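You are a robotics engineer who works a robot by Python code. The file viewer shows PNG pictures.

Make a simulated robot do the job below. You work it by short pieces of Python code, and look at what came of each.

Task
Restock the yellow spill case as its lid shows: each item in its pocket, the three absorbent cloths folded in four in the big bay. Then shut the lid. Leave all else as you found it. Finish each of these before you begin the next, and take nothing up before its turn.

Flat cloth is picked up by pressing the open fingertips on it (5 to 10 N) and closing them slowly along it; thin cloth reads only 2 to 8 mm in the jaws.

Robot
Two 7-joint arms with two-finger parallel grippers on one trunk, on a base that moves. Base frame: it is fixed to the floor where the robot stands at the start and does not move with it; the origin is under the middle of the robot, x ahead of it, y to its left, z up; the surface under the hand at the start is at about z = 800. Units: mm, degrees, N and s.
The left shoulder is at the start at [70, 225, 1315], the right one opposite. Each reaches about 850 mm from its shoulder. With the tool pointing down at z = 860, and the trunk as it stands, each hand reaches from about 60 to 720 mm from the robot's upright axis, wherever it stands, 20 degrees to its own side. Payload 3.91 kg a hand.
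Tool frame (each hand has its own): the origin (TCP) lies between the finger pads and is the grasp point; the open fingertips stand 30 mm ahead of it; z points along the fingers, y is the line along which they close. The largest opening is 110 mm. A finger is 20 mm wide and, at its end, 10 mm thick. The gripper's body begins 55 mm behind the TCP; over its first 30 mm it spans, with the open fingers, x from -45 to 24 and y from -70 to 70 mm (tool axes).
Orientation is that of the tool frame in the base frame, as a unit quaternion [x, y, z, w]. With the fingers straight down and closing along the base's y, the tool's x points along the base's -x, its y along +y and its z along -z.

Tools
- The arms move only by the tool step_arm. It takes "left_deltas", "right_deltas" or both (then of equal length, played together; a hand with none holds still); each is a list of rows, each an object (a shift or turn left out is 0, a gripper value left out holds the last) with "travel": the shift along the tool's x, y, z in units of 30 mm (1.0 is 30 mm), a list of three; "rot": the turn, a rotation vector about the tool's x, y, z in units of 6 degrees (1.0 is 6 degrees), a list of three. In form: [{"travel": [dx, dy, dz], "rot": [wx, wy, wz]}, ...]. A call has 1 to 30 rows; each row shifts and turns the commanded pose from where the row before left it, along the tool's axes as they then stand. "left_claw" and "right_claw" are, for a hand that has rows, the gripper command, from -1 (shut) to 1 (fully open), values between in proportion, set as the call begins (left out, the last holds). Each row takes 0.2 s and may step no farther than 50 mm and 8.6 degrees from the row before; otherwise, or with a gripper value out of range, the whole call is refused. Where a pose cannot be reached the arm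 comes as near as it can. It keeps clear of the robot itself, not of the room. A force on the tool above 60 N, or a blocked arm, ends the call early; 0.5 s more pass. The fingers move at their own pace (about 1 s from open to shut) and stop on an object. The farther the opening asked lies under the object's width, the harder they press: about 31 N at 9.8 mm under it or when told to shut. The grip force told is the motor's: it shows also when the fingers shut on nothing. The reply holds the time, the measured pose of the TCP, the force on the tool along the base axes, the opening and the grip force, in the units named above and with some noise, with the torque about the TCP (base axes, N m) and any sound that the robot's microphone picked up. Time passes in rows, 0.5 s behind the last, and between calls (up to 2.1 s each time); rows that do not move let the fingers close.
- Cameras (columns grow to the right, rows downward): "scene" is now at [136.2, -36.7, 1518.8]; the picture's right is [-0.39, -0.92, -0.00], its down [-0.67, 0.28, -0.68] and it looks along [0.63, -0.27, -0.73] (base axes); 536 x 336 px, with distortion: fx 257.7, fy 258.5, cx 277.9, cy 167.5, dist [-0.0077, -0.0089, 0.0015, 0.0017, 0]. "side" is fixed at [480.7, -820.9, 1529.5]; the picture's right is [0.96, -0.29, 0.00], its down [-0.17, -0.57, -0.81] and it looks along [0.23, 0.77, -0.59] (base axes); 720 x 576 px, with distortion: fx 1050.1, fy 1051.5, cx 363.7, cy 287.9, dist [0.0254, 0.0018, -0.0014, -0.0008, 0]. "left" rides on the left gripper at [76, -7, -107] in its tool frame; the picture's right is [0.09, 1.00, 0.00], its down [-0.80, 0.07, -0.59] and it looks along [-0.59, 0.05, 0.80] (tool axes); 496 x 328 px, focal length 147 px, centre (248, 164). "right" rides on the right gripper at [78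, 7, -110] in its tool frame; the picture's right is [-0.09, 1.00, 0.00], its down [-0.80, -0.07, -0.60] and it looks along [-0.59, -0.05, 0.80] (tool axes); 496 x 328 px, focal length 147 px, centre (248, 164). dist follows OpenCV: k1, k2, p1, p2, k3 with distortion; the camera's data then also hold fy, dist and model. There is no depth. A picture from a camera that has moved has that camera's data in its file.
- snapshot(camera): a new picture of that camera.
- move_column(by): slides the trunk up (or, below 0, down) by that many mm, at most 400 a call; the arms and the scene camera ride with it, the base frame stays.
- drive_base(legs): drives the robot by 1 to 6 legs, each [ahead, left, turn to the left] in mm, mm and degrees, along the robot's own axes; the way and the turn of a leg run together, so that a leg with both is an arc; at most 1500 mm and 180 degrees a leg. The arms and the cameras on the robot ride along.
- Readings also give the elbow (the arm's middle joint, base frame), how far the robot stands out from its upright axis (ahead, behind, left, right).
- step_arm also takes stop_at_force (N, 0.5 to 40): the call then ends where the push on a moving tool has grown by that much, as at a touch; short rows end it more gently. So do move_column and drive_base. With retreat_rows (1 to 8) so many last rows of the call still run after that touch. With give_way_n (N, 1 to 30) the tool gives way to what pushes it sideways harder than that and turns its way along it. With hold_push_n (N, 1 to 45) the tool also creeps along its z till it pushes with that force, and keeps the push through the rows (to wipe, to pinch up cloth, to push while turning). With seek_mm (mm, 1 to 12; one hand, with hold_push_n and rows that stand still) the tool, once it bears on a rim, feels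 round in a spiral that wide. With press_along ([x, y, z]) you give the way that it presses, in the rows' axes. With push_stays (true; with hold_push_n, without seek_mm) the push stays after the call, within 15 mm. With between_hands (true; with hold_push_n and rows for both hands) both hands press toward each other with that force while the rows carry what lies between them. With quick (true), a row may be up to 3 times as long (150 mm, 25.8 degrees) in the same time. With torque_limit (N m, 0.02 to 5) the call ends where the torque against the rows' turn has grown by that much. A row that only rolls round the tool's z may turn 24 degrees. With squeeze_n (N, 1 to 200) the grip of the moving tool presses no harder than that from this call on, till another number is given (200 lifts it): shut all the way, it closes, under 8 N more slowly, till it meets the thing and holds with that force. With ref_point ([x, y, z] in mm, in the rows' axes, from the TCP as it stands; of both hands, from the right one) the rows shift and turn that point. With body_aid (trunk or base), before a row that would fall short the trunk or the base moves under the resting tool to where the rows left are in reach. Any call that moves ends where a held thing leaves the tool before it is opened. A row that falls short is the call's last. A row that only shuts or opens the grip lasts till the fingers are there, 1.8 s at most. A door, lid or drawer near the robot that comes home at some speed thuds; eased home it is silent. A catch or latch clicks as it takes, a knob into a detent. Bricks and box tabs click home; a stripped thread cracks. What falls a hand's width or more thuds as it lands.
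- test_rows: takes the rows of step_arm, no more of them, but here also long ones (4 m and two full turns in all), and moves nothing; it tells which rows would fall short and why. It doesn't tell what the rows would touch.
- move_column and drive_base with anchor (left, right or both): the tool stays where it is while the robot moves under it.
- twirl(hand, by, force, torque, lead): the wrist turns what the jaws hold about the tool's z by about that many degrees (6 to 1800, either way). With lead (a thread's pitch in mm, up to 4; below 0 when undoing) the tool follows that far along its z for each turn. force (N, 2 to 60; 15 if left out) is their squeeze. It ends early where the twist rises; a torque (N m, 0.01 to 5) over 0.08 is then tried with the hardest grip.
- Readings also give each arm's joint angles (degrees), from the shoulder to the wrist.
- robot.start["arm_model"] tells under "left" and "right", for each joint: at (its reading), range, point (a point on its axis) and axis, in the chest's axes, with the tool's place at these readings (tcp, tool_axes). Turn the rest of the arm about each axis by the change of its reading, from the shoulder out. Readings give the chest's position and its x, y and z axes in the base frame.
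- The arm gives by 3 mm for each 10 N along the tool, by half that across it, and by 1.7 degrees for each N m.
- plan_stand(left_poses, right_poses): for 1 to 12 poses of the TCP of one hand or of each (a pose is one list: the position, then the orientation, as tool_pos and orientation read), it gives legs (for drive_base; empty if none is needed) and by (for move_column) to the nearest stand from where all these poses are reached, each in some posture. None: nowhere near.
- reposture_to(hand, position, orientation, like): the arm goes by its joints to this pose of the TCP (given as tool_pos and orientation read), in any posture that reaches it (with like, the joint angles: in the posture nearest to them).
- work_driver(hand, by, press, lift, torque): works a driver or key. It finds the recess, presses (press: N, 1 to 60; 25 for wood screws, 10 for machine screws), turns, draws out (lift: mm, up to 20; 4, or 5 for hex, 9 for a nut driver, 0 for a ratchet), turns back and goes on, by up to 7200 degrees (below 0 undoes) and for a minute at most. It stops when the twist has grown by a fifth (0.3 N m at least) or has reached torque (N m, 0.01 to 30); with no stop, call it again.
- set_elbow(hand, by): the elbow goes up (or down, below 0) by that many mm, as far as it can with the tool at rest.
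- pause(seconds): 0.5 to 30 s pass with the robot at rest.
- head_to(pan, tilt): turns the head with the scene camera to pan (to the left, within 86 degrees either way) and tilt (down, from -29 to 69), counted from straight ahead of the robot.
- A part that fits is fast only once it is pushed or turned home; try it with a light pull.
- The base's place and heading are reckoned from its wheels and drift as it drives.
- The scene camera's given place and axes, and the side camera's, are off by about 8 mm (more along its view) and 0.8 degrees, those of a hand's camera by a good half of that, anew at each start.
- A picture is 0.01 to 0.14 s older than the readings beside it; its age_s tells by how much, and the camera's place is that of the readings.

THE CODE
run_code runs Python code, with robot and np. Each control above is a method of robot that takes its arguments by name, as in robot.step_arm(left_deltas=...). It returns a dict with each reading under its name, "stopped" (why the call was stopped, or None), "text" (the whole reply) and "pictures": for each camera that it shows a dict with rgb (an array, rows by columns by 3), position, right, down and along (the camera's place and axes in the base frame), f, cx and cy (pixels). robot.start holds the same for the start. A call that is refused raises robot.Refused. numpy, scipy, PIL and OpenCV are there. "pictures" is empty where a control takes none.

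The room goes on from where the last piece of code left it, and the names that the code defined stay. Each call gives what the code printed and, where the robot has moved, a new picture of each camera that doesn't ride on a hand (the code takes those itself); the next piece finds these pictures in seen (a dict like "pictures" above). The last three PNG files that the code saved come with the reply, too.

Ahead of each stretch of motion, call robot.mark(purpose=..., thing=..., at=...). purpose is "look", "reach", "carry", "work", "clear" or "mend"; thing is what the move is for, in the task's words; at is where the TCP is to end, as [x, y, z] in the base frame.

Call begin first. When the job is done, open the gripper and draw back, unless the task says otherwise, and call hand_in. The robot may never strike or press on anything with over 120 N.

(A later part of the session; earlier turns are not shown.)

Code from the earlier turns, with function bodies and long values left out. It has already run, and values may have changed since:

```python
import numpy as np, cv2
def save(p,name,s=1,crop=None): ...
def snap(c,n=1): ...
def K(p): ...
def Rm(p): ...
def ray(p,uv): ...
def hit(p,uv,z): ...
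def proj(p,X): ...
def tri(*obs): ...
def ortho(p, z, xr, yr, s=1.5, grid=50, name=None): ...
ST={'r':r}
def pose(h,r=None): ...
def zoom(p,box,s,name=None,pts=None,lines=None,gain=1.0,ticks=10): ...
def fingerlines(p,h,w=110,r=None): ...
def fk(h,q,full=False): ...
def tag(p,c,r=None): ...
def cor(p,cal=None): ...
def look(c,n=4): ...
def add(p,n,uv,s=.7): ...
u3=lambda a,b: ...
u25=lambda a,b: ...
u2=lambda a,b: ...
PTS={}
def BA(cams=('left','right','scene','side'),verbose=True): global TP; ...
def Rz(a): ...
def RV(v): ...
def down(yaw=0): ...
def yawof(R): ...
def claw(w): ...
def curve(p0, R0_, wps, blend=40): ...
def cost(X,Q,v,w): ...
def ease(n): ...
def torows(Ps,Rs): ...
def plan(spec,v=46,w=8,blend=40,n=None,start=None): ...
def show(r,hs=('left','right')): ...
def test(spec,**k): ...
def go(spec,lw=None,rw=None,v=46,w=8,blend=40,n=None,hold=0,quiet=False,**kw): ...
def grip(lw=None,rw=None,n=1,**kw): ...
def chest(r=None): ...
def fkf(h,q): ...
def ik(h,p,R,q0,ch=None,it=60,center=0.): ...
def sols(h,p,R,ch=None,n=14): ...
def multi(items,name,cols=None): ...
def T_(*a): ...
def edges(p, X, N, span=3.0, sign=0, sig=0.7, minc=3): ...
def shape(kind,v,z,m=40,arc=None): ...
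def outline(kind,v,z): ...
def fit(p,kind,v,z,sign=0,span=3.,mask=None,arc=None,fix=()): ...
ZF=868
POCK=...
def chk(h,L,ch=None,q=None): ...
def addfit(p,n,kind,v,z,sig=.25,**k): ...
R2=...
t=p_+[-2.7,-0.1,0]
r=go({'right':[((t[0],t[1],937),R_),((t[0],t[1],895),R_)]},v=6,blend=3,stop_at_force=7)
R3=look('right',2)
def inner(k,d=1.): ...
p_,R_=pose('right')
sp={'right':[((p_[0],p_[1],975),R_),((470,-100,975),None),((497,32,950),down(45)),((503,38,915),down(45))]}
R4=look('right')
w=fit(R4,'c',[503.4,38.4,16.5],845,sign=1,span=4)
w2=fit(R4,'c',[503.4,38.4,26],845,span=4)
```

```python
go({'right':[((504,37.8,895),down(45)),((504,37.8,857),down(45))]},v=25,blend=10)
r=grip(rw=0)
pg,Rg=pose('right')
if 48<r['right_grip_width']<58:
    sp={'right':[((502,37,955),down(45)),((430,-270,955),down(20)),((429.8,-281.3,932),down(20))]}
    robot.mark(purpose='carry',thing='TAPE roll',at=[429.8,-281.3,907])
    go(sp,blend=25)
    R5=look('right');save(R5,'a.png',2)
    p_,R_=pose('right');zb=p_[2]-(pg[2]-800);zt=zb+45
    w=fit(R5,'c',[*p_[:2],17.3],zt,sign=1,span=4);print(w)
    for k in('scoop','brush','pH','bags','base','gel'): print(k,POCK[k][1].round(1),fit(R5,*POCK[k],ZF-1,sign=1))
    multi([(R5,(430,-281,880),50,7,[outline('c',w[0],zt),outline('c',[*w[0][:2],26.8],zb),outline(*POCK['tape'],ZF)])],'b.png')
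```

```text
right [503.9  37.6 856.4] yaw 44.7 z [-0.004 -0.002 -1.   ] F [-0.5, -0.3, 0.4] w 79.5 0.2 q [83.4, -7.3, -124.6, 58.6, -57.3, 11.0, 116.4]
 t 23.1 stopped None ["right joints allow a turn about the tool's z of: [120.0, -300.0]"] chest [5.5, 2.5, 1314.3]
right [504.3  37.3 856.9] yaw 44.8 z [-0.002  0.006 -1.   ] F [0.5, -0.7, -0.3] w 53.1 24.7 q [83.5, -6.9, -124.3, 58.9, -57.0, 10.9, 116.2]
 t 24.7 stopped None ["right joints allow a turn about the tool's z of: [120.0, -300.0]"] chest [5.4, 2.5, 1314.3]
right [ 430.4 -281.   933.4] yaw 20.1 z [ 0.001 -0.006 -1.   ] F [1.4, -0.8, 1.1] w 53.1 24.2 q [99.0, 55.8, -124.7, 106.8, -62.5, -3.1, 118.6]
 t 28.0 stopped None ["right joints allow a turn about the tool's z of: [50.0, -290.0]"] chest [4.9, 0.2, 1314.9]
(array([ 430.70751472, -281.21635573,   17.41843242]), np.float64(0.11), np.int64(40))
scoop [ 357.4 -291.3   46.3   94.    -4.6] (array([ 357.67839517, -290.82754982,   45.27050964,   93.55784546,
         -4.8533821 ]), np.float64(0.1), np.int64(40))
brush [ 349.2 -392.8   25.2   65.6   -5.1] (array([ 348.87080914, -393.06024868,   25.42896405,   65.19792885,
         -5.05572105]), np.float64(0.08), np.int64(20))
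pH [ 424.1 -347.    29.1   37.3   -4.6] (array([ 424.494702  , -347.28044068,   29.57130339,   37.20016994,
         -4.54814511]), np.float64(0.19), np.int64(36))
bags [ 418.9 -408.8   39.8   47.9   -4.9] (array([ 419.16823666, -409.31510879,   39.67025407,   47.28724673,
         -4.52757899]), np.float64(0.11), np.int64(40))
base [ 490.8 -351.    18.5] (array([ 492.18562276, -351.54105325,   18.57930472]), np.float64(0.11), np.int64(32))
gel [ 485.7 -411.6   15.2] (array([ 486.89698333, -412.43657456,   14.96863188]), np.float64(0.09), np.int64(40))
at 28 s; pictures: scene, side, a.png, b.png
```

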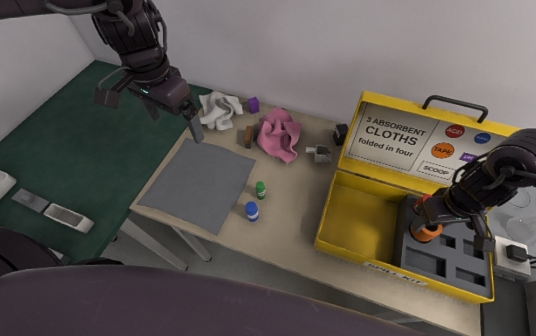

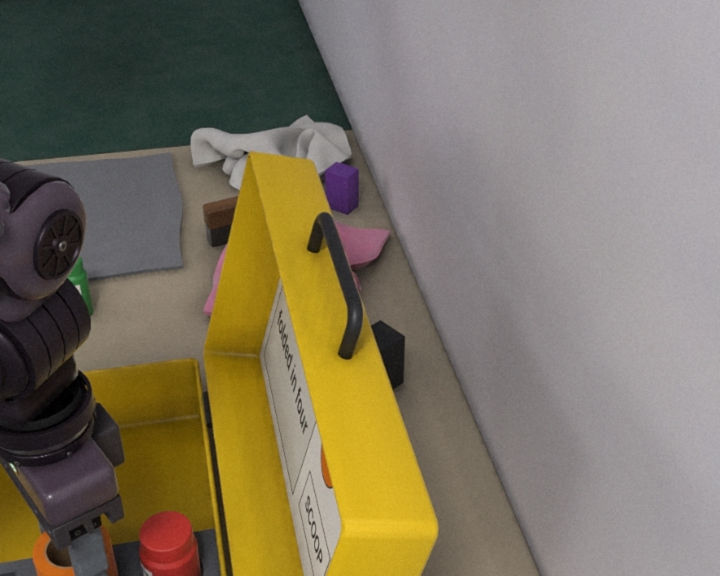

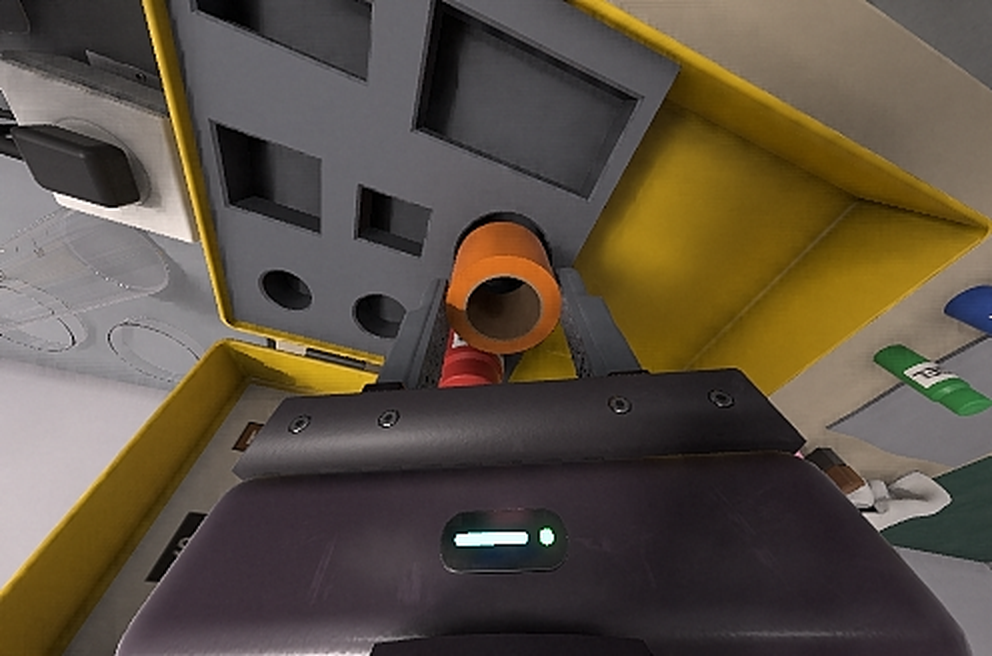

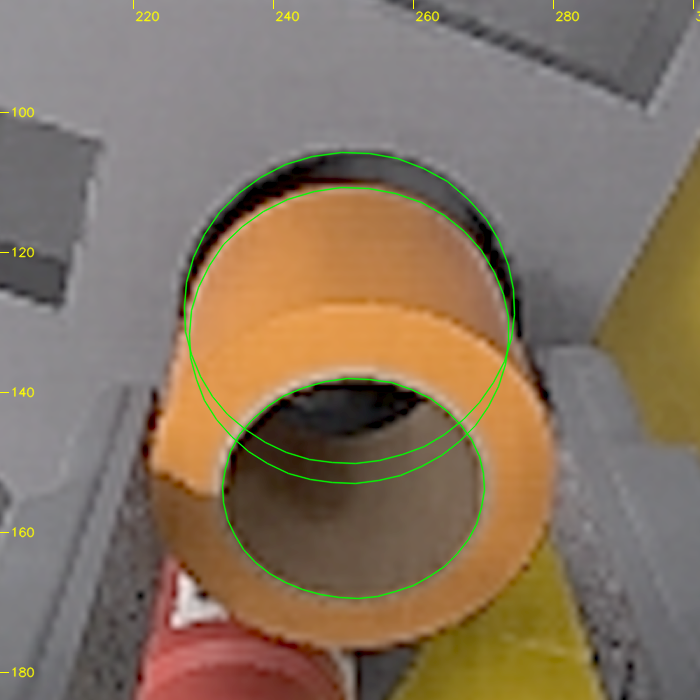

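```python
def seat(dx,dy,zexp,f=7,over=5):
    p_,R_=pose('right');t=p_+[dx,dy,0]
    r=go({'right':[((t[0],t[1],p_[2]-4),R_),((t[0],t[1],zexp-over),R_)]},v=6,blend=3,stop_at_force=f)
    print('left to go',round(r['right_tool_pos'][2]-zexp,1));return r['right_tool_pos'][2]-zexp
d=seat(-.6,0,907)
if d<3:
    robot.mark(purpose='clear',thing='TAPE roll',at=[430,-281,975]);grip(rw=70)
def lean(yaw,a): return down(yaw)@RV([0,a,0])   # a>0: the hand leans to the tool's -x side, camera on top
print(lean(220,35)[:,2],lean(115,25)[:,2])
def tcp(tip,R): return np.array(tip,float)-30*R[:,2]
JOB=[('blue',(385,157,866),down(45)),('blue up',(385,157,965),down(45)),('base',(491,-351,916),down(-4.7)),('green',(454,153,870),down(45)),('gel',(486,-412,920),down(-4.7)),('gel up',(486,-412,1010),down(-4.7)),
('scoop',(643,0,853),down(88)),('scoopp',(357,-291,903),down(85.3)),('brush',(646,252,860),down(10)),('brush up',(646,252,980),down(10)),('brushp',(349,-393,910),down(85.3)),
('black',tcp((730,-48,840),lean(115,25)),lean(115,25)),('bags',tcp((419,-409,890),lean(175.3,25)),lean(175.3,25)),('purple',tcp((790,285,835),lean(220,35)),lean(220,35)),('pH',tcp((424,-347,885),lean(175.3,35)),lean(175.3,35)),('pH up',tcp((424,-347,965),lean(175.3,35)),lean(175.3,35))]
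for st in[(90,170,0,1265),(100,190,0,1265),(80,170,8,1265)]:
    print(st);chk('right',JOB,(np.array([st[0]+5,st[1],st[3]]),Rz(st[2])),np.array([85,25,-115,80,-60,0,60.]))
```

```text
right [ 430.  -280.9  907. ] yaw 20.1 z [-0.001 -0.004 -1.   ] F [1.0, -0.4, 1.6] w 53.1 24.5 q [93.0, 55.2, -121.8, 104.0, -61.1, -5.4, 116.7]
 t 30.0 stopped stopped in row 7 (right hand): the force on the tool changed by as much as was asked; the commanded pose now lies on the row's line, as far along as the tool got ["right joints allow a turn about the tool's z of: [60.0, -290.0]", "stopped in row 7 (right hand): the force on the tool changed by as much as was asked; the commanded pose now lies on the row's line, as far along as the tool got"] chest [5.1, 0.1, 1313.6]
left to go 0.0
right [ 430.  -281.   907.4] yaw 20.1 z [-0.001 -0.004 -1.   ] F [1.0, -0.2, 2.2] w 70.2 0.1 q [93.0, 55.2, -121.8, 103.9, -61.2, -5.4, 116.7]
 t 30.8 stopped None ["right joints allow a turn about the tool's z of: [60.0, -290.0]"] chest [4.8, 0.2, 1313.7]
[ 0.43938504  0.36868783 -0.81915204] [ 0.1786062  -0.38302222 -0.90630779]
(90, 170, 0, 1265)
blue [  90.   10. -119.  115.  -63.  -11.  147.] err 0.0 margin 21 [ 458.  -88. 1258.]
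blue up [ 109.   11. -114.  125.  -63.    5.  156.] err 0.0 margin 16 [ 443.  -92. 1358.]
base [  94.   83. -111.   87.  -73.    2.   99.] err 0.0 margin 11 [ 217. -348. 1263.]
green [  93.   12. -119.  105.  -62.   -5.  136.] err 0.0 margin 22 [ 457.  -98. 1271.]
gel [  94.   82. -112.   75.  -73.    5.   88.] err 0.0 margin 11 [ 218. -347. 1264.]
gel up [ 121.   84. -123.   77.  -84.    4.   87.] err 34.2 margin 0 [ 207. -349. 1282.]
scoop [  88.   24. -119.   70.  -62.    8.   51.] err 0.0 margin 22 [ 441. -157. 1248.]
scoopp [ 39. 106. -71. 120. -57.  -3.  20.] err 0.0 margin 24 [ 123. -346. 1322.]
brush [  83.  -23. -131.   30.  -63.   29.  142.] err 7.0 margin 0 [ 427.   79. 1220.]
brush up [ 101.  -17. -123.   47.  -69.   32.  147.] err 0.0 margin 6 [ 439.   51. 1309.]
brushp [ 34. 110. -69. 104. -53.   8.   5.] err 0.0 margin 31 [ 119. -341. 1340.]
black [  84.    7. -120.   44.  -71.   -7.   17.] err 0.0 margin 13 [ 457.  -73. 1226.]
bags [ 64. 115. -97. 106. -32.   3. -93.] err 0.0 margin 32 [  62. -333. 1311.]
purple [  73.  -12. -109.   24.  -34.    5.  -86.] err 0.0 margin 11 [ 435.   31. 1176.]
pH [  51.  117. -100.  119.   -7.   -5.  -91.] err 0.0 margin 25 [  64. -328. 1339.]
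pH up [ 66. 129. -94. 126. -29.  -1. -90.] err 0.0 margin 18 [   2. -299. 1333.]
(100, 190, 0, 1265)
blue [  90.   14. -120.  119.  -63.  -14.  147.] err 0.0 margin 21 [ 466.  -87. 1257.]
blue up [ 110.   15. -115.  130.  -63.    3.  157.] err 0.0 margin 14 [ 450.  -90. 1359.]
base [  91.   85. -108.   85.  -73.    2.   95.] err 0.0 margin 11 [ 217. -329. 1261.]
green [  93.   16. -120.  110.  -62.   -7.  136.] err 0.0 margin 22 [ 463.  -98. 1271.]
gel [  93.   83. -111.   72.  -74.    6.   84.] err 0.0 margin 10 [ 223. -328. 1262.]
gel up [ 119.   85. -121.   74.  -84.    3.   83.] err 40.9 margin 0 [ 212. -330. 1278.]
scoop [  88.   28. -118.   74.  -62.    7.   50.] err 0.0 margin 22 [ 443. -157. 1250.]
scoopp [ 38. 109. -72. 118. -55.  -1.  16.] err 0.0 margin 26 [ 125. -322. 1332.]
brush [  83.  -15. -118.   40.  -67.   15.  139.] err 0.0 margin 8 [ 452.   61. 1222.]
brush up [ 102.  -11. -120.   56.  -69.   28.  149.] err 0.0 margin 12 [ 457.   40. 1318.]
brushp [ 33. 111. -71. 101. -52.  10.   2.] err 0.0 margin 32 [ 127. -320. 1343.]
black [  86.   12. -121.   51.  -70.   -8.   19.] err 0.0 margin 14 [ 465.  -78. 1234.]
bags [ 63. 115. -98. 103. -31.   6. -95.] err 0.0 margin 32 [  70. -312. 1313.]
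purple [ 71.  -3. -96.  37. -36.  -6. -94.] err 0.0 margin 20 [ 452.    4. 1167.]
pH [  50.  118. -101.  116.   -6.   -1.  -91.] err 0.0 margin 28 [  71. -306. 1343.]
pH up [ 65. 130. -94. 123. -27.   2. -91.] err 0.0 margin 17 [   9. -275. 1340.]
(80, 170, 8, 1265)
blue [  90.   19. -119.  119.  -64.  -14.  150.] err 0.0 margin 20 [ 478.  -84. 1255.]
blue up [ 109.   20. -116.  130.  -64.    2.  159.] err 0.0 margin 13 [ 464.  -89. 1353.]
base [ 53.  95. -73.  89. -71.   3.  98.] err 0.0 margin 13 [ 221. -339. 1275.]
green [  92.   22. -119.  110.  -62.   -7.  138.] err 0.0 margin 22 [ 476.  -98. 1269.]
gel [ 53.  94. -73.  77. -71.   7.  87.] err 0.0 margin 13 [ 223. -339. 1273.]
gel up [ -4. 120. -35.  88. -52.  31. 103.] err 0.0 margin 27 [ 242. -301. 1405.]
scoop [  88.   36. -118.   77.  -62.    5.   52.] err 0.0 margin 22 [ 453. -168. 1250.]
scoopp [ 40. 117. -81. 121. -48.  -0.  19.] err 0.0 margin 23 [ 146. -326. 1358.]
brush [  84.   -7. -117.   42.  -67.   15.  142.] err 0.0 margin 16 [ 463.   52. 1225.]
brush up [ 102.   -3. -120.   58.  -69.   27.  151.] err 0.0 margin 15 [ 467.   32. 1319.]
brushp [ 37. 118. -83. 105. -45.  12.   6.] err 0.0 margin 29 [ 146. -322. 1367.]
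black [  87.   20. -122.   55.  -70.   -8.   22.] err 0.0 margin 14 [ 476.  -88. 1240.]
bags [  54.  123. -100.  107.  -21.    8.  -89.] err 0.0 margin 24 [  97. -318. 1349.]
purple [ 72.   5. -97.  41. -36.  -6. -90.] err 0.0 margin 28 [ 464.   -8. 1171.]
pH [  34.  123. -100.  118.   10.   -2.  -84.] err 0.0 margin 24 [ 134. -314. 1384.]
pH up [ 44. 137. -94. 126.  -7.   4. -84.] err 0.0 margin 10 [  66. -277. 1414.]
at 31 s; pictures: scene, side
```

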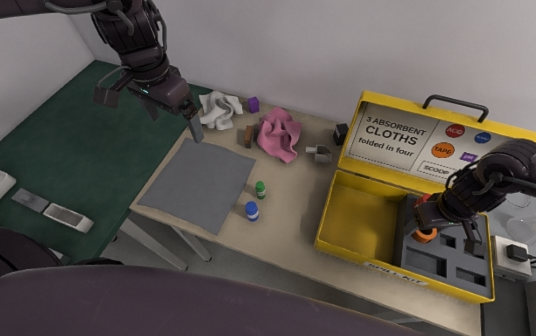

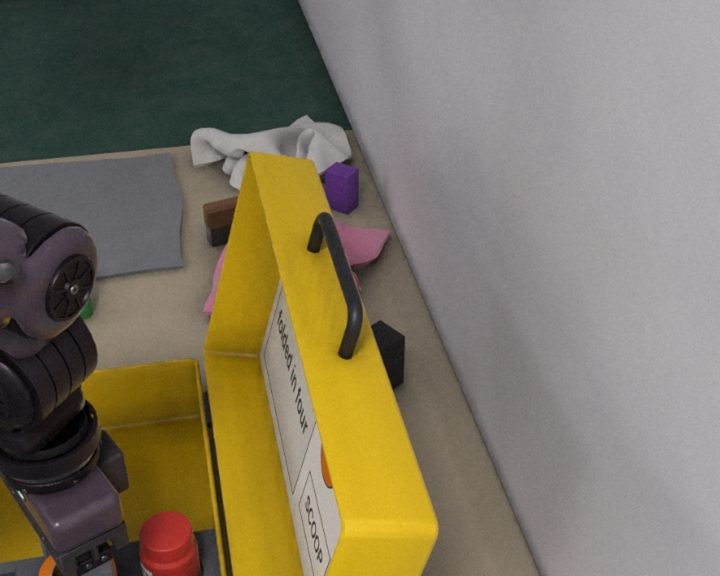

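```python
JOB=[('green',(454,153,870),down(45)),('base',(491,-351,916),down(-4.7)),('gel',(486,-412,920),down(-4.7)),('gel up',(486,-412,1005),down(-4.7)),
('scoop',(643,0,853),down(88)),('scoopp',(357,-291,903),down(85.3)),('scoopp up',(357,-291,960),down(85.3)),('brush',tcp((646,252,828),lean(190,25)),lean(190,25)),('brushp',tcp((349,-393,880),lean(85.3,25)),lean(85.3,25)),
('black',tcp((730,-48,840),lean(115,25)),lean(115,25)),('bags',tcp((419,-409,890),lean(175.3,25)),lean(175.3,25)),('bags up',tcp((419,-409,950),lean(175.3,25)),lean(175.3,25)),('pH',tcp((424,-347,885),lean(175.3,38)),lean(175.3,38))]
for st in[(100,120,0,1330),(70,130,8,1330)]:
    print(st);chk('right',JOB,(np.array([st[0]+5,st[1],st[3]]),Rz(st[2])),np.array([85,25,-115,80,-60,0,60.]))
    chk('right',[('purple',tcp((790,285,835),lean(220,38)),lean(220,38)),('purple',tcp((790,285,835),lean(220,45)),lean(220,45))],(np.array([st[0]+5,st[1],1150]),Rz(st[2])),np.array([85,0,-115,60,-60,0,-60.]))
```

```text
(100, 120, 0, 1330)
green [  79.    3. -116.   91.  -63.  -12.  132.] err 0.0 margin 21 [ 463. -102. 1264.]
base [  77.   80. -104.   92.  -63.   -3.  107.] err 0.0 margin 21 [ 240. -394. 1310.]
gel [  76.   82. -103.   83.  -63.    1.   97.] err 0.0 margin 21 [ 230. -396. 1312.]
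gel up [  94.   87. -107.   89.  -78.    1.   97.] err 0.0 margin 6 [ 206. -401. 1329.]
scoop [  77.   15. -115.   60.  -60.    3.   50.] err 0.0 margin 24 [ 456. -163. 1260.]
scoopp [ 51.  97. -92. 120. -52. -15.  23.] err 0.0 margin 24 [ 157. -403. 1340.]
scoopp up [ 44. 104. -76. 127. -59. -10.  27.] err 0.0 margin 17 [ 137. -399. 1372.]
brush [ 49.  -6. -76.  53. -41. -53. -78.] err 0.0 margin 17 [ 397.  -50. 1141.]
brushp [ 51.  93. -92. 116. -62. -37.  27.] err 0.0 margin 22 [ 172. -403. 1329.]
black [ 63.   2. -73.  27. -65. -50. -12.] err 0.1 margin 19 [ 440.  -93. 1200.]
bags [  49.  108. -100.  110.  -15.   -5.  -88.] err 0.0 margin 34 [ 112. -394. 1377.]
bags up [ 61. 117. -98. 116. -29.  -3. -89.] err 0.0 margin 28 [  66. -379. 1386.]
pH [ 29. 104. -99. 118.  18. -15. -92.] err 0.0 margin 26 [ 140. -398. 1378.]
purple [ 81.  -8. -93.  41. -44.  -9. -86.] err 0.0 margin 15 [ 461.  -42. 1106.]
purple [ 77.  -1. -90.  52. -36. -16. -88.] err 0.0 margin 22 [ 462.  -79. 1085.]
(70, 130, 8, 1330)
green [  80.   15. -117.   94.  -62.  -12.  132.] err 0.0 margin 22 [ 464.  -98. 1270.]
base [ 67.  88. -96.  89. -62.  -0. 104.] err 0.0 margin 22 [ 241. -373. 1317.]
gel [ 66.  89. -95.  79. -61.   5.  95.] err 0.0 margin 23 [ 236. -375. 1319.]
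gel up [ 43.  95. -59.  86. -74.   5.  95.] err 0.0 margin 10 [ 212. -379. 1346.]
scoop [  77.   26. -114.   62.  -59.    3.   49.] err 0.0 margin 25 [ 453. -157. 1263.]
scoopp [ 47. 104. -93. 118. -45. -10.  22.] err 0.0 margin 26 [ 172. -380. 1367.]
scoopp up [ 42. 112. -80. 125. -51.  -5.  25.] err 0.0 margin 19 [ 150. -372. 1404.]
brush [ 59.   3. -87.  55. -49. -41. -57.] err 0.0 margin 26 [ 426.  -40. 1178.]
brushp [ 44. 100. -91. 114. -55. -33.  26.] err 0.0 margin 29 [ 187. -380. 1356.]
black [  72.    8. -107.   28.  -68.  -17.    8.] err 0.0 margin 16 [ 454.  -64. 1231.]
bags [  44.  112. -103.  106.   -8.   -0.  -84.] err 0.0 margin 35 [ 141. -373. 1397.]
bags up [ 53. 122. -99. 113. -21.   2. -86.] err 0.0 margin 25 [  91. -359. 1414.]
pH [  23.  107. -101.  114.   25.  -13.  -86.] err 0.0 margin 30 [ 180. -375. 1394.]
purple [ 83.   5. -96.  48. -43.  -7. -81.] err 0.0 margin 28 [ 467.  -45. 1114.]
purple [ 79.  11. -93.  57. -35. -14. -84.] err 0.0 margin 34 [ 466.  -78. 1095.]
at 31 s; pictures: none, as the robot has not moved
```

```python
p_,R_=pose('right')
robot.mark(purpose='reach',thing='GEL bottle',at=[454,153,870])
sp={'right':[((p_[0],p_[1],965),R_),((354,33,950),down(45))]}
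go(sp,rw=60,blend=30)
r=robot.drive_base(legs=[[100,120,0]]);ST['r']=r;show(r);print(r['robot x, y, heading'])
R6=look('right');L2=look('left');S2=look('scene');SD1=look('side');save(R6,'a.png',2.5)
print(fit(R6,'c',[454.2,153.1,11],870,span=5),fit(R6,'c',[385.1,157.1,15],866,span=5))
multi([(R6,(454,153,850),30,8,[outline('c',[454.2,153.1,11],870),outline('c',[454.2,153.1,13],800)]),(R6,(385,157,850),30,8,[outline('c',[385.1,157.1,15],866),outline('c',[385.1,157.1,17],800)]),(SD1,(420,153,850),60,4,[outline('c',[454.2,153.1,11],870),outline('c',[385.1,157.1,15],866)])],'b.png')
```

```text
right [354.1  33.1 949.4] yaw 45.1 z [ 0.002  0.001 -1.   ] F [-0.8, 2.6, 1.9] w 60.0 0.0 q [89.8, 6.1, -109.2, 102.7, -71.3, -4.7, 140.9]
 t 33.9 stopped None ["right joints allow a turn about the tool's z of: [30.0, -250.0]"] chest [5.0, 2.2, 1315.8]
left [ 519.5  436.  1128.7] yaw -14.9 z [-0.    -0.002 -1.   ] F [-1.8, 0.2, 1.2] w 109.9 0.1 q [143.4, 59.4, -139.4, 117.3, -78.1, 21.0, 124.1]
right [454.1 156.5 949.8] yaw 45.1 z [ 0.001 -0.002 -1.   ] F [2.2, 0.8, -0.1] w 60.0 0.0 q [89.9, 6.1, -109.1, 102.9, -71.3, -4.7, 141.0]
 t 35.9 stopped None [] chest [105.7, 126.3, 1315.8]
[99.0, 124.8, 0.3]
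(array([455.44903683, 154.20059352,  11.42382602]), np.float64(0.12), np.int64(39)) (array([386.46223404, 155.31749384,  16.63243189]), np.float64(0.64), np.int64(39))
at 36 s; pictures: scene, side, a.png, b.png
```

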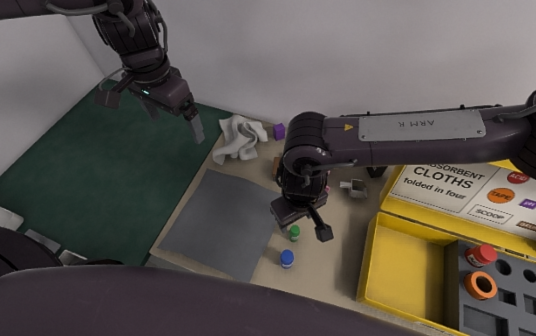

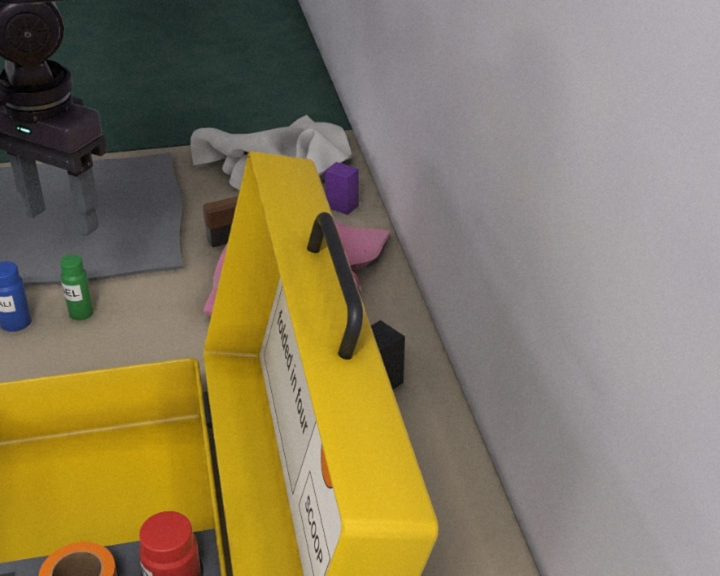

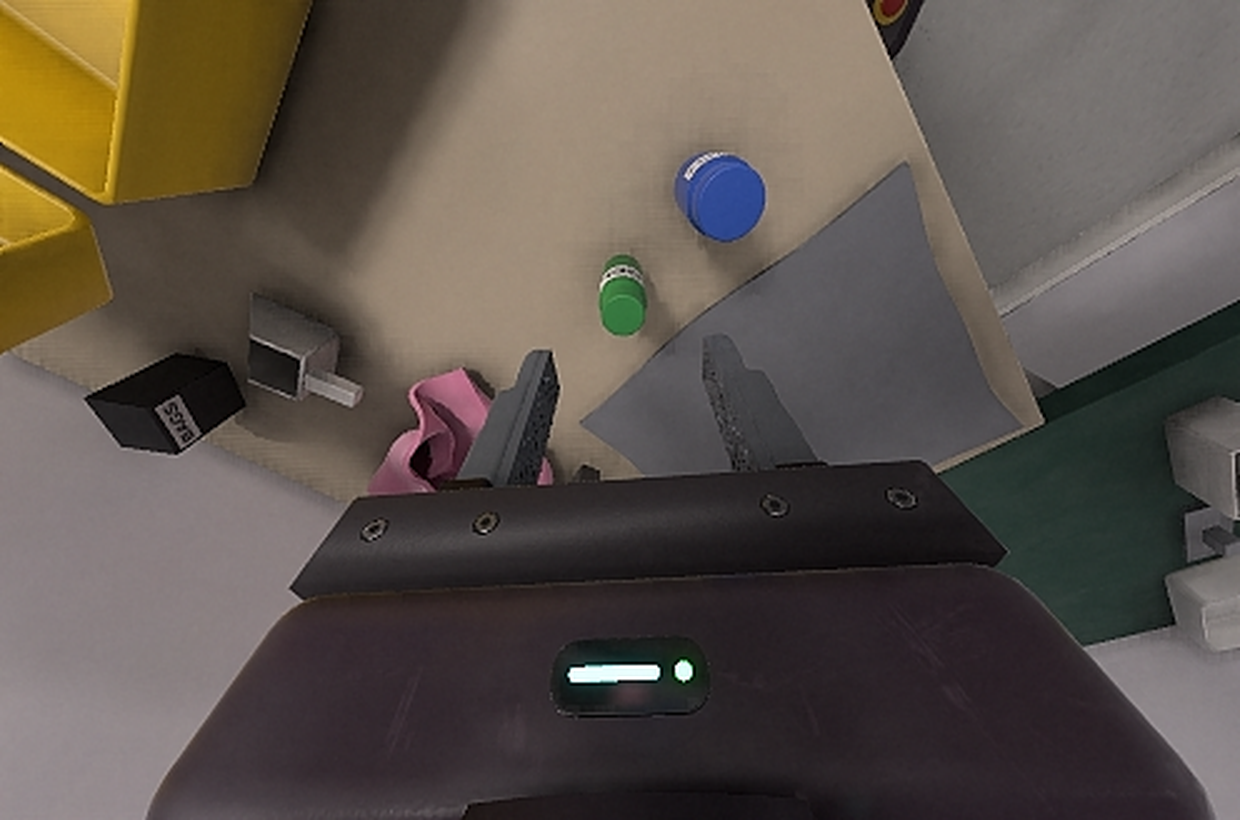

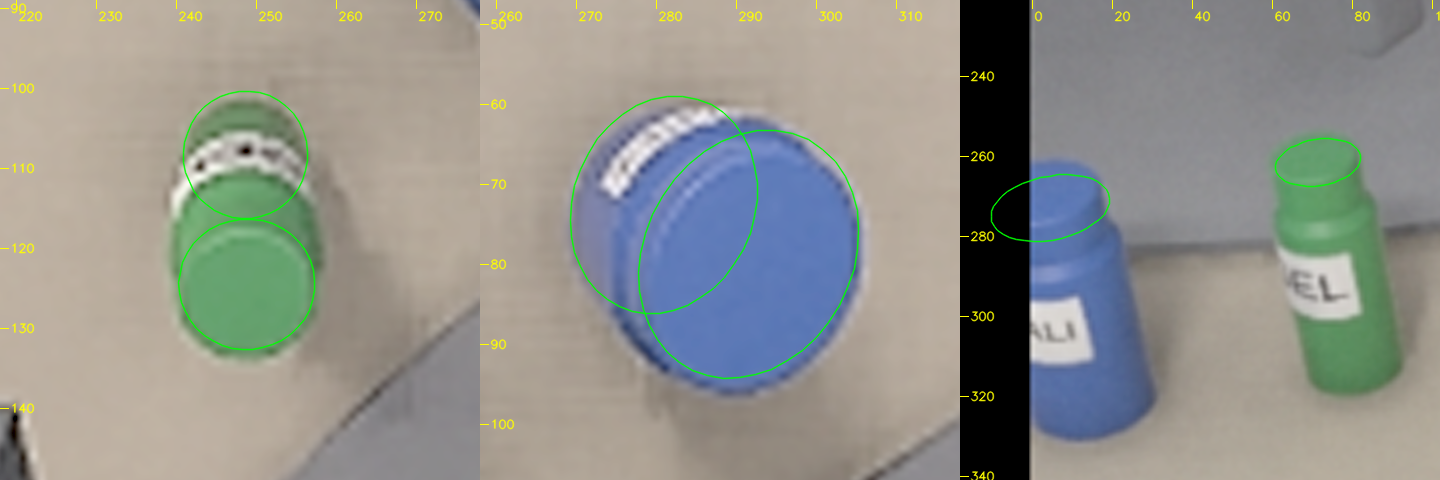

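```python
go({'right':[((455.5,154.2,915),down(45)),((455.5,154.2,868),down(45))]},v=25,blend=10,rw=52)
r=grip(rw=0)
pg,Rg=pose('right')
if 21<r['right_grip_width']<30:
    sp={'right':[((455,152,980),down(45)),((435,-300,985),down(5)),((475,-408,980),down(-4.7)),((487,-411,945),down(-4.7))]}
    test(sp)
    robot.mark(purpose='carry',thing='GEL bottle',at=[487,-411,918])
    go(sp,blend=35)
    R7=look('right');save(R7,'a.png',2)
    p_,R_=pose('right');zb=p_[2]-(pg[2]-800);zt=zb+70
    w=fit(R7,'c',[*p_[:2],11.2],zt,span=4,arc=(-80,80),fix=(2,));print(w)
    wb=fit(R7,'c',[*p_[:2],13],zb,span=4,arc=(115,245),fix=(2,));print(wb)
    for k in('tape','pH','bags','base')[1:]: print(k,POCK[k][1].round(1),fit(R7,*POCK[k],ZF-1,sign=1,span=5))
    multi([(R7,(486,-411,880),40,8,[outline('c',w[0],zt),outline('c',wb[0],zb),outline(*POCK['gel'],ZF)])],'b.png')
```

```text
right [455.3 153.6 868. ] yaw 45.1 z [ 0.001 -0.002 -1.   ] F [0.6, 0.7, 0.9] w 51.9 0.0 q [81.3, 3.7, -116.5, 93.7, -63.5, -10.6, 134.5]
 t 37.4 stopped None ["right joints allow a turn about the tool's z of: [50.0, -330.0]"] chest [104.9, 125.4, 1315.7]
right [455.5 153.8 868.4] yaw 45.0 z [ 0.003 -0.003 -1.   ] F [0.5, 1.0, 1.2] w 25.5 23.6 q [81.3, 3.5, -116.4, 93.6, -63.7, -10.6, 134.6]
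 t 38.7 stopped None ["right joints allow a turn about the tool's z of: [50.0, -330.0]"] chest [104.7, 125.2, 1315.8]
17 rows: every row is in reach
right [ 485.9 -411.3  942.4] yaw -4.8 z [-0.004  0.008 -1.   ] F [-0.3, -0.5, 0.3] w 25.5 23.6 q [97.8, 84.4, -119.6, 87.0, -68.1, 2.4, 97.5]
 t 43.2 stopped None ["right joints allow a turn about the tool's z of: [70.0, -270.0]"] chest [104.2, 122.0, 1317.8]
(array([ 487.59007638, -411.4190433 ,   11.20007471]), np.float64(0.0), np.int64(40))
(array([ 482.70839194, -409.99653032,   13.00181397]), np.float64(0.15), np.int64(40))
pH [ 424.1 -347.    29.1   37.3   -4.6] (array([ 425.65588682, -345.48807886,   29.12019413,   37.81231406,
         -4.55359541]), np.float64(0.19), np.int64(39))
bags [ 418.9 -408.8   39.8   47.9   -4.9] (array([ 420.43725273, -407.73786649,   39.14005019,   47.29945004,
         -4.9487491 ]), np.float64(0.11), np.int64(40))
base [ 490.8 -351.    18.5] (array([ 493.0164959 , -349.07100022,   18.85711869]), np.float64(0.15), np.int64(40))
at 43 s; pictures: scene, side, a.png, b.png
```

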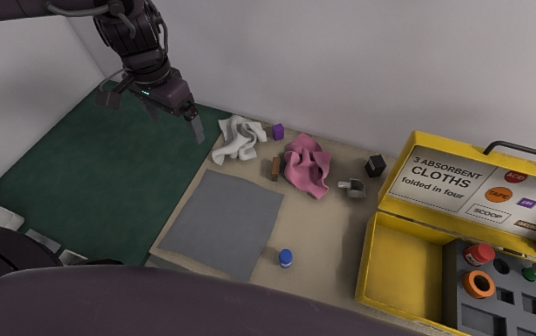

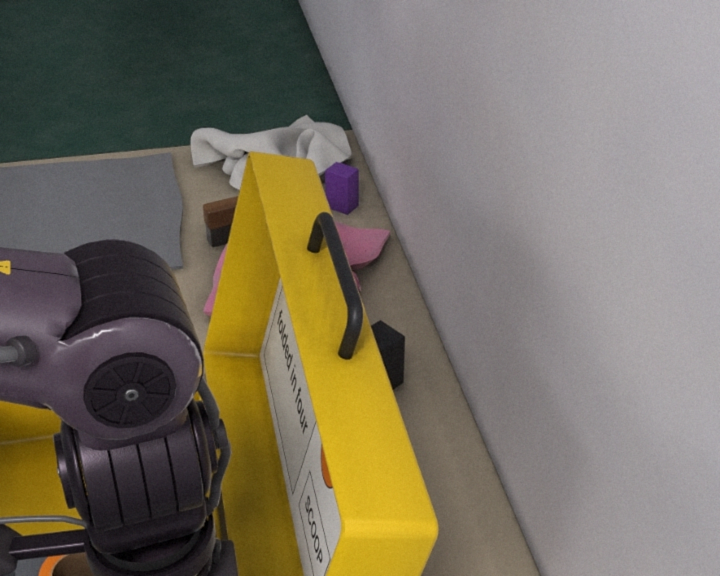

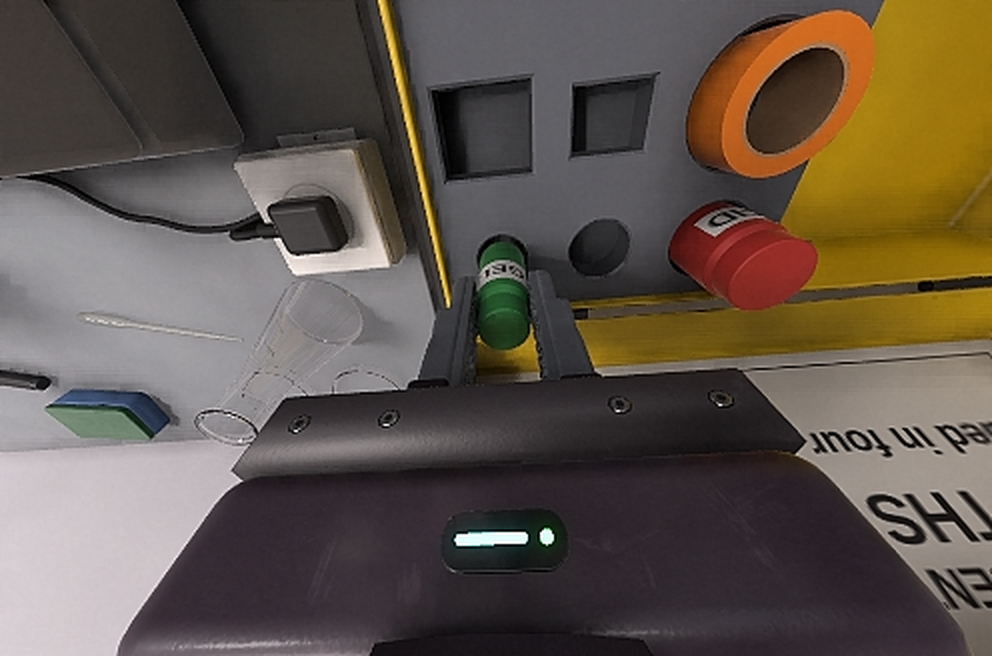

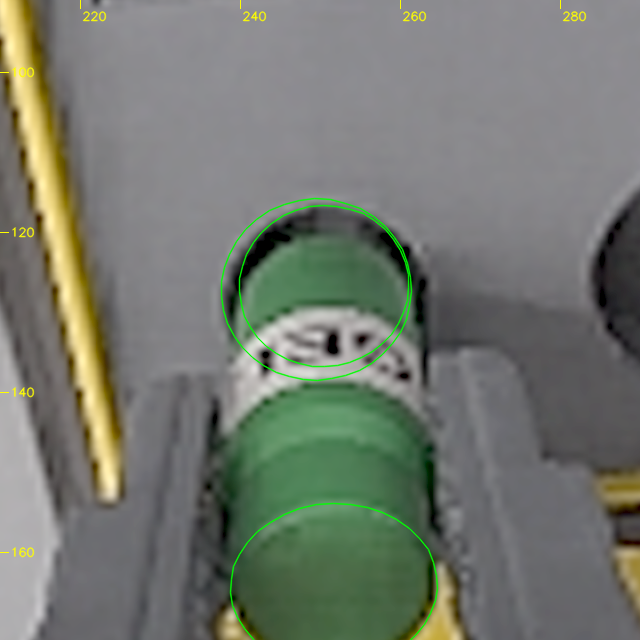

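```python
for k in POCK: POCK[k][1][:2]=PTS['p_'+k][:2]+[1.6,1.4]
d=seat(.7,.2,918.4)
if d<3:
    robot.mark(purpose='clear',thing='GEL bottle',at=[487,-411,975]);grip(rw=42)
    p_,R_=pose('right')
    robot.mark(purpose='reach',thing='blue ALKALI bottle',at=[386.5,156.5,868])
    sp={'right':[((p_[0],p_[1],975),R_),((440,-280,975),down(5)),((388,150,950),down(50)),((386.5,156.5,925),down(50))]}
    test(sp);go(sp,rw=60,blend=30)
    R8=look('right');save(R8,'a.png',2)
    w=fit(R8,'c',[386.5,156.5,15],870,span=4,arc=(-30,130));print(w)
    wb=fit(R8,'c',[386.5,156.5,16.7],800,span=3,arc=(165,295),fix=(2,));print(wb)
    multi([(R8,(386,156,850),40,8,[outline('c',w[0],870),outline('c',wb[0],800)])],'b.png')
```

```text
right [ 486.7 -411.2  918.6] yaw -4.8 z [-0.004  0.01  -1.   ] F [-0.3, 1.1, 2.1] w 25.5 23.2 q [94.0, 82.3, -120.6, 85.1, -63.4, 3.3, 98.0]
 t 45.1 stopped stopped in row 6 (right hand): the force on the tool changed by as much as was asked; the commanded pose now lies on the row's line, as far along as the tool got ["right joints allow a turn about the tool's z of: [70.0, -270.0]", "stopped in row 6 (right hand): the force on the tool changed by as much as was asked; the commanded pose now lies on the row's line, as far along as the tool got"] chest [104.2, 122.1, 1317.7]
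left to go 0.2
right [ 486.1 -411.   918.3] yaw -4.8 z [-0.004  0.006 -1.   ] F [-0.1, 2.2, 1.6] w 41.5 0.2 q [93.9, 82.4, -120.6, 85.4, -63.4, 2.9, 98.2]
 t 46.5 stopped None ["right joints allow a turn about the tool's z of: [70.0, -270.0]"] chest [104.3, 122.0, 1317.8]
16 rows: every row is in reach
right [386.  158.2 924.6] yaw 50.1 z [ 0.005 -0.002 -1.   ] F [0.1, -0.1, 1.8] w 59.7 0.0 q [86.9, 2.0, -113.2, 109.9, -69.2, -11.2, 146.6]
 t 50.1 stopped None ["right joints allow a turn about the tool's z of: [30.0, -220.0]"] chest [104.8, 125.1, 1317.7]
(array([386.66641829, 158.52583145,  14.71245961]), np.float64(0.05), np.int64(40))
(array([386.71192301, 158.5149703 ,  16.69956337]), np.float64(0.09), np.int64(36))
at 50 s; pictures: scene, side, a.png, b.png
```

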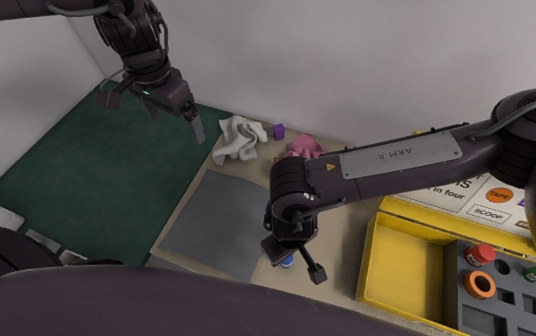

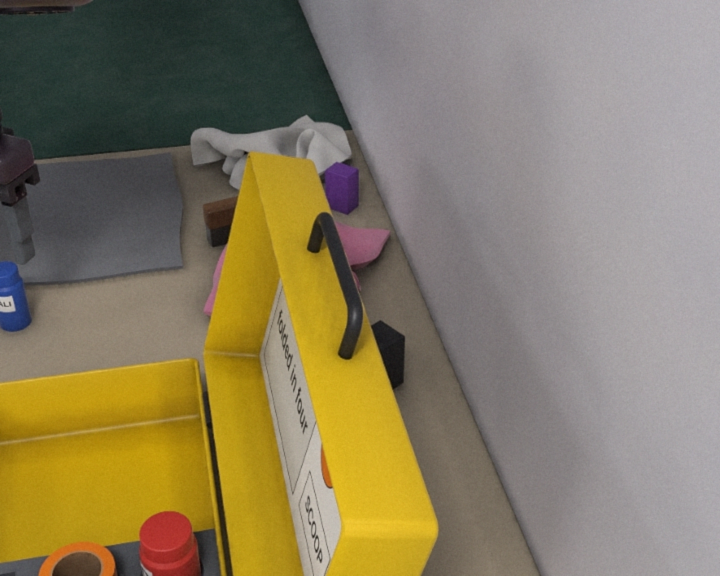

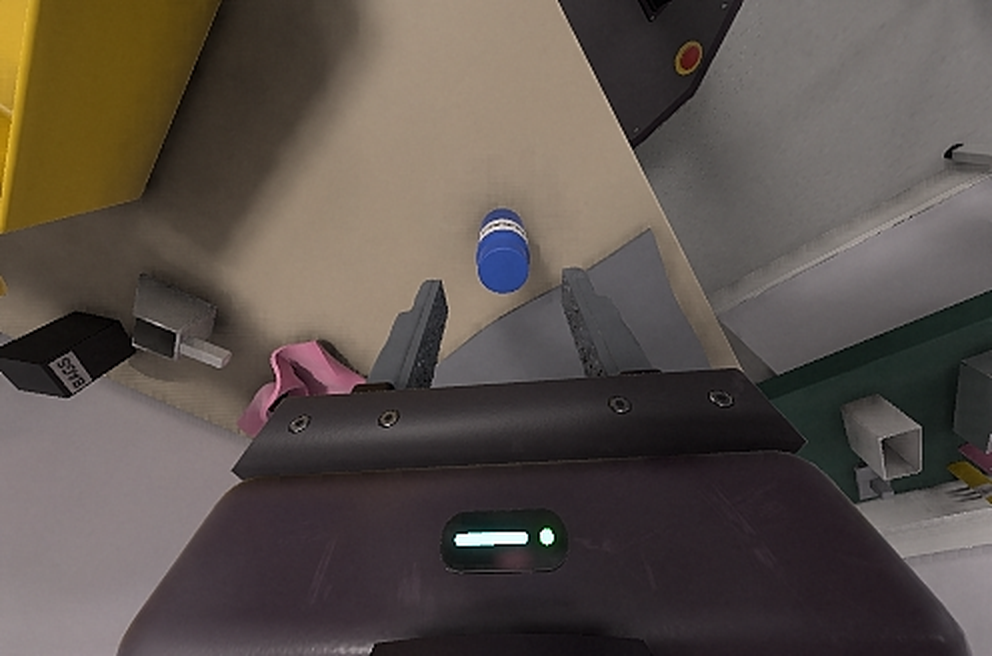

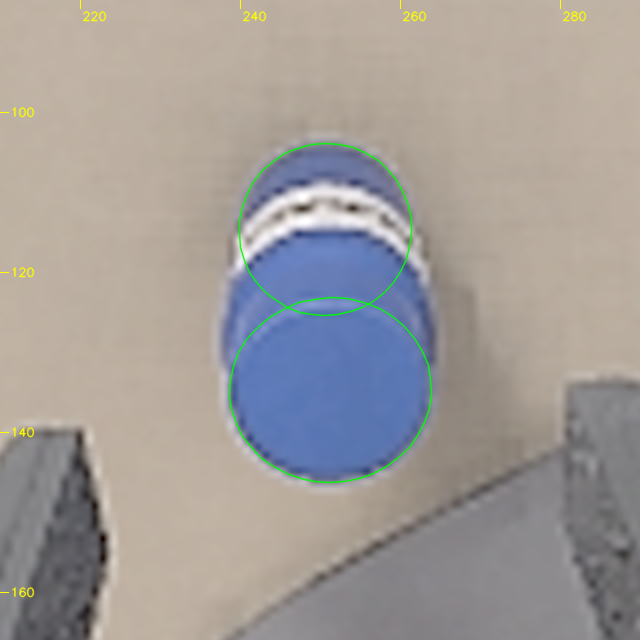

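```python
go({'right':[((386.7,158.5,905),down(50)),((386.7,158.5,869),down(50))]},v=25,blend=10)
r=grip(rw=0)
pg,Rg=pose('right')
if 29<r['right_grip_width']<37:
    sp={'right':[((388,155,978),down(50)),((425,-270,985),down(5)),((465,-345,985),down(-4.7)),((492.6,-349.4,980),down(-4.7)),((492.6,-349.4,946),down(-4.7))]}
    test(sp)
    robot.mark(purpose='carry',thing='blue ALKALI bottle',at=[492.6,-349.4,919])
    go(sp,blend=30)
    R9=look('right');save(R9,'a.png',2)
    p_,R_=pose('right');zb=p_[2]-(pg[2]-800);zt=zb+70
    w=fit(R9,'c',[*p_[:2],14.7],zt,span=4,arc=(-80,80),fix=(2,));print(w)
    wb=fit(R9,'c',[*w[0][:2],16.7],zb,span=2,arc=(115,245),fix=(2,));print(wb)
    for k in('pH','bags'): print(k,POCK[k][1].round(1),fit(R9,*POCK[k],ZF-1,sign=1,span=4))
    multi([(R9,(492,-350,880),40,8,[outline('c',w[0],zt),outline('c',wb[0],zb),outline(*POCK['base'],ZF)])],'b.png')
```

```text
right [387.2 157.4 868.3] yaw 50.1 z [-0.003 -0.004 -1.   ] F [-0.4, 2.2, 1.7] w 59.7 0.0 q [80.5, 0.7, -118.6, 102.5, -63.9, -15.3, 140.7]
 t 52.0 stopped None ["right joints allow a turn about the tool's z of: [40.0, -160.0]"] chest [104.7, 125.4, 1317.7]
right [387.  156.6 868.8] yaw 50.1 z [-0.004  0.003 -1.   ] F [-1.0, 2.6, 3.1] w 32.8 24.0 q [80.5, 1.3, -118.6, 103.0, -63.5, -15.6, 140.4]
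 t 53.5 stopped None ["right joints allow a turn about the tool's z of: [40.0, -160.0]"] chest [104.5, 125.4, 1317.7]
16 rows: every row is in reach
right [ 492.3 -348.9  947.1] yaw -4.6 z [ 0.002 -0.004 -1.   ] F [1.0, 1.6, -1.1] w 32.5 24.4 q [98.0, 82.6, -119.0, 97.2, -68.7, -1.8, 108.6]
 t 57.9 stopped None ["right joints allow a turn about the tool's z of: [60.0, -280.0]"] chest [104.1, 122.2, 1318.5]
(array([ 493.83314057, -348.75631579,   14.69879911]), np.float64(0.1), np.int64(40))
(array([ 493.80711731, -349.46144252,   16.70138066]), np.float64(0.1), np.int64(40))
pH [ 425.7 -345.6   29.1   37.3   -4.6] (array([ 425.61313604, -346.57723588,   29.05031838,   38.43293766,
         -4.79818301]), np.float64(0.15), np.int64(38))
bags [ 420.5 -407.4   39.8   47.9   -4.9] (array([ 420.45031534, -408.0881589 ,   39.0471219 ,   47.38856966,
         -4.55942432]), np.float64(0.11), np.int64(40))
at 58 s; pictures: scene, side, a.png, b.png
```

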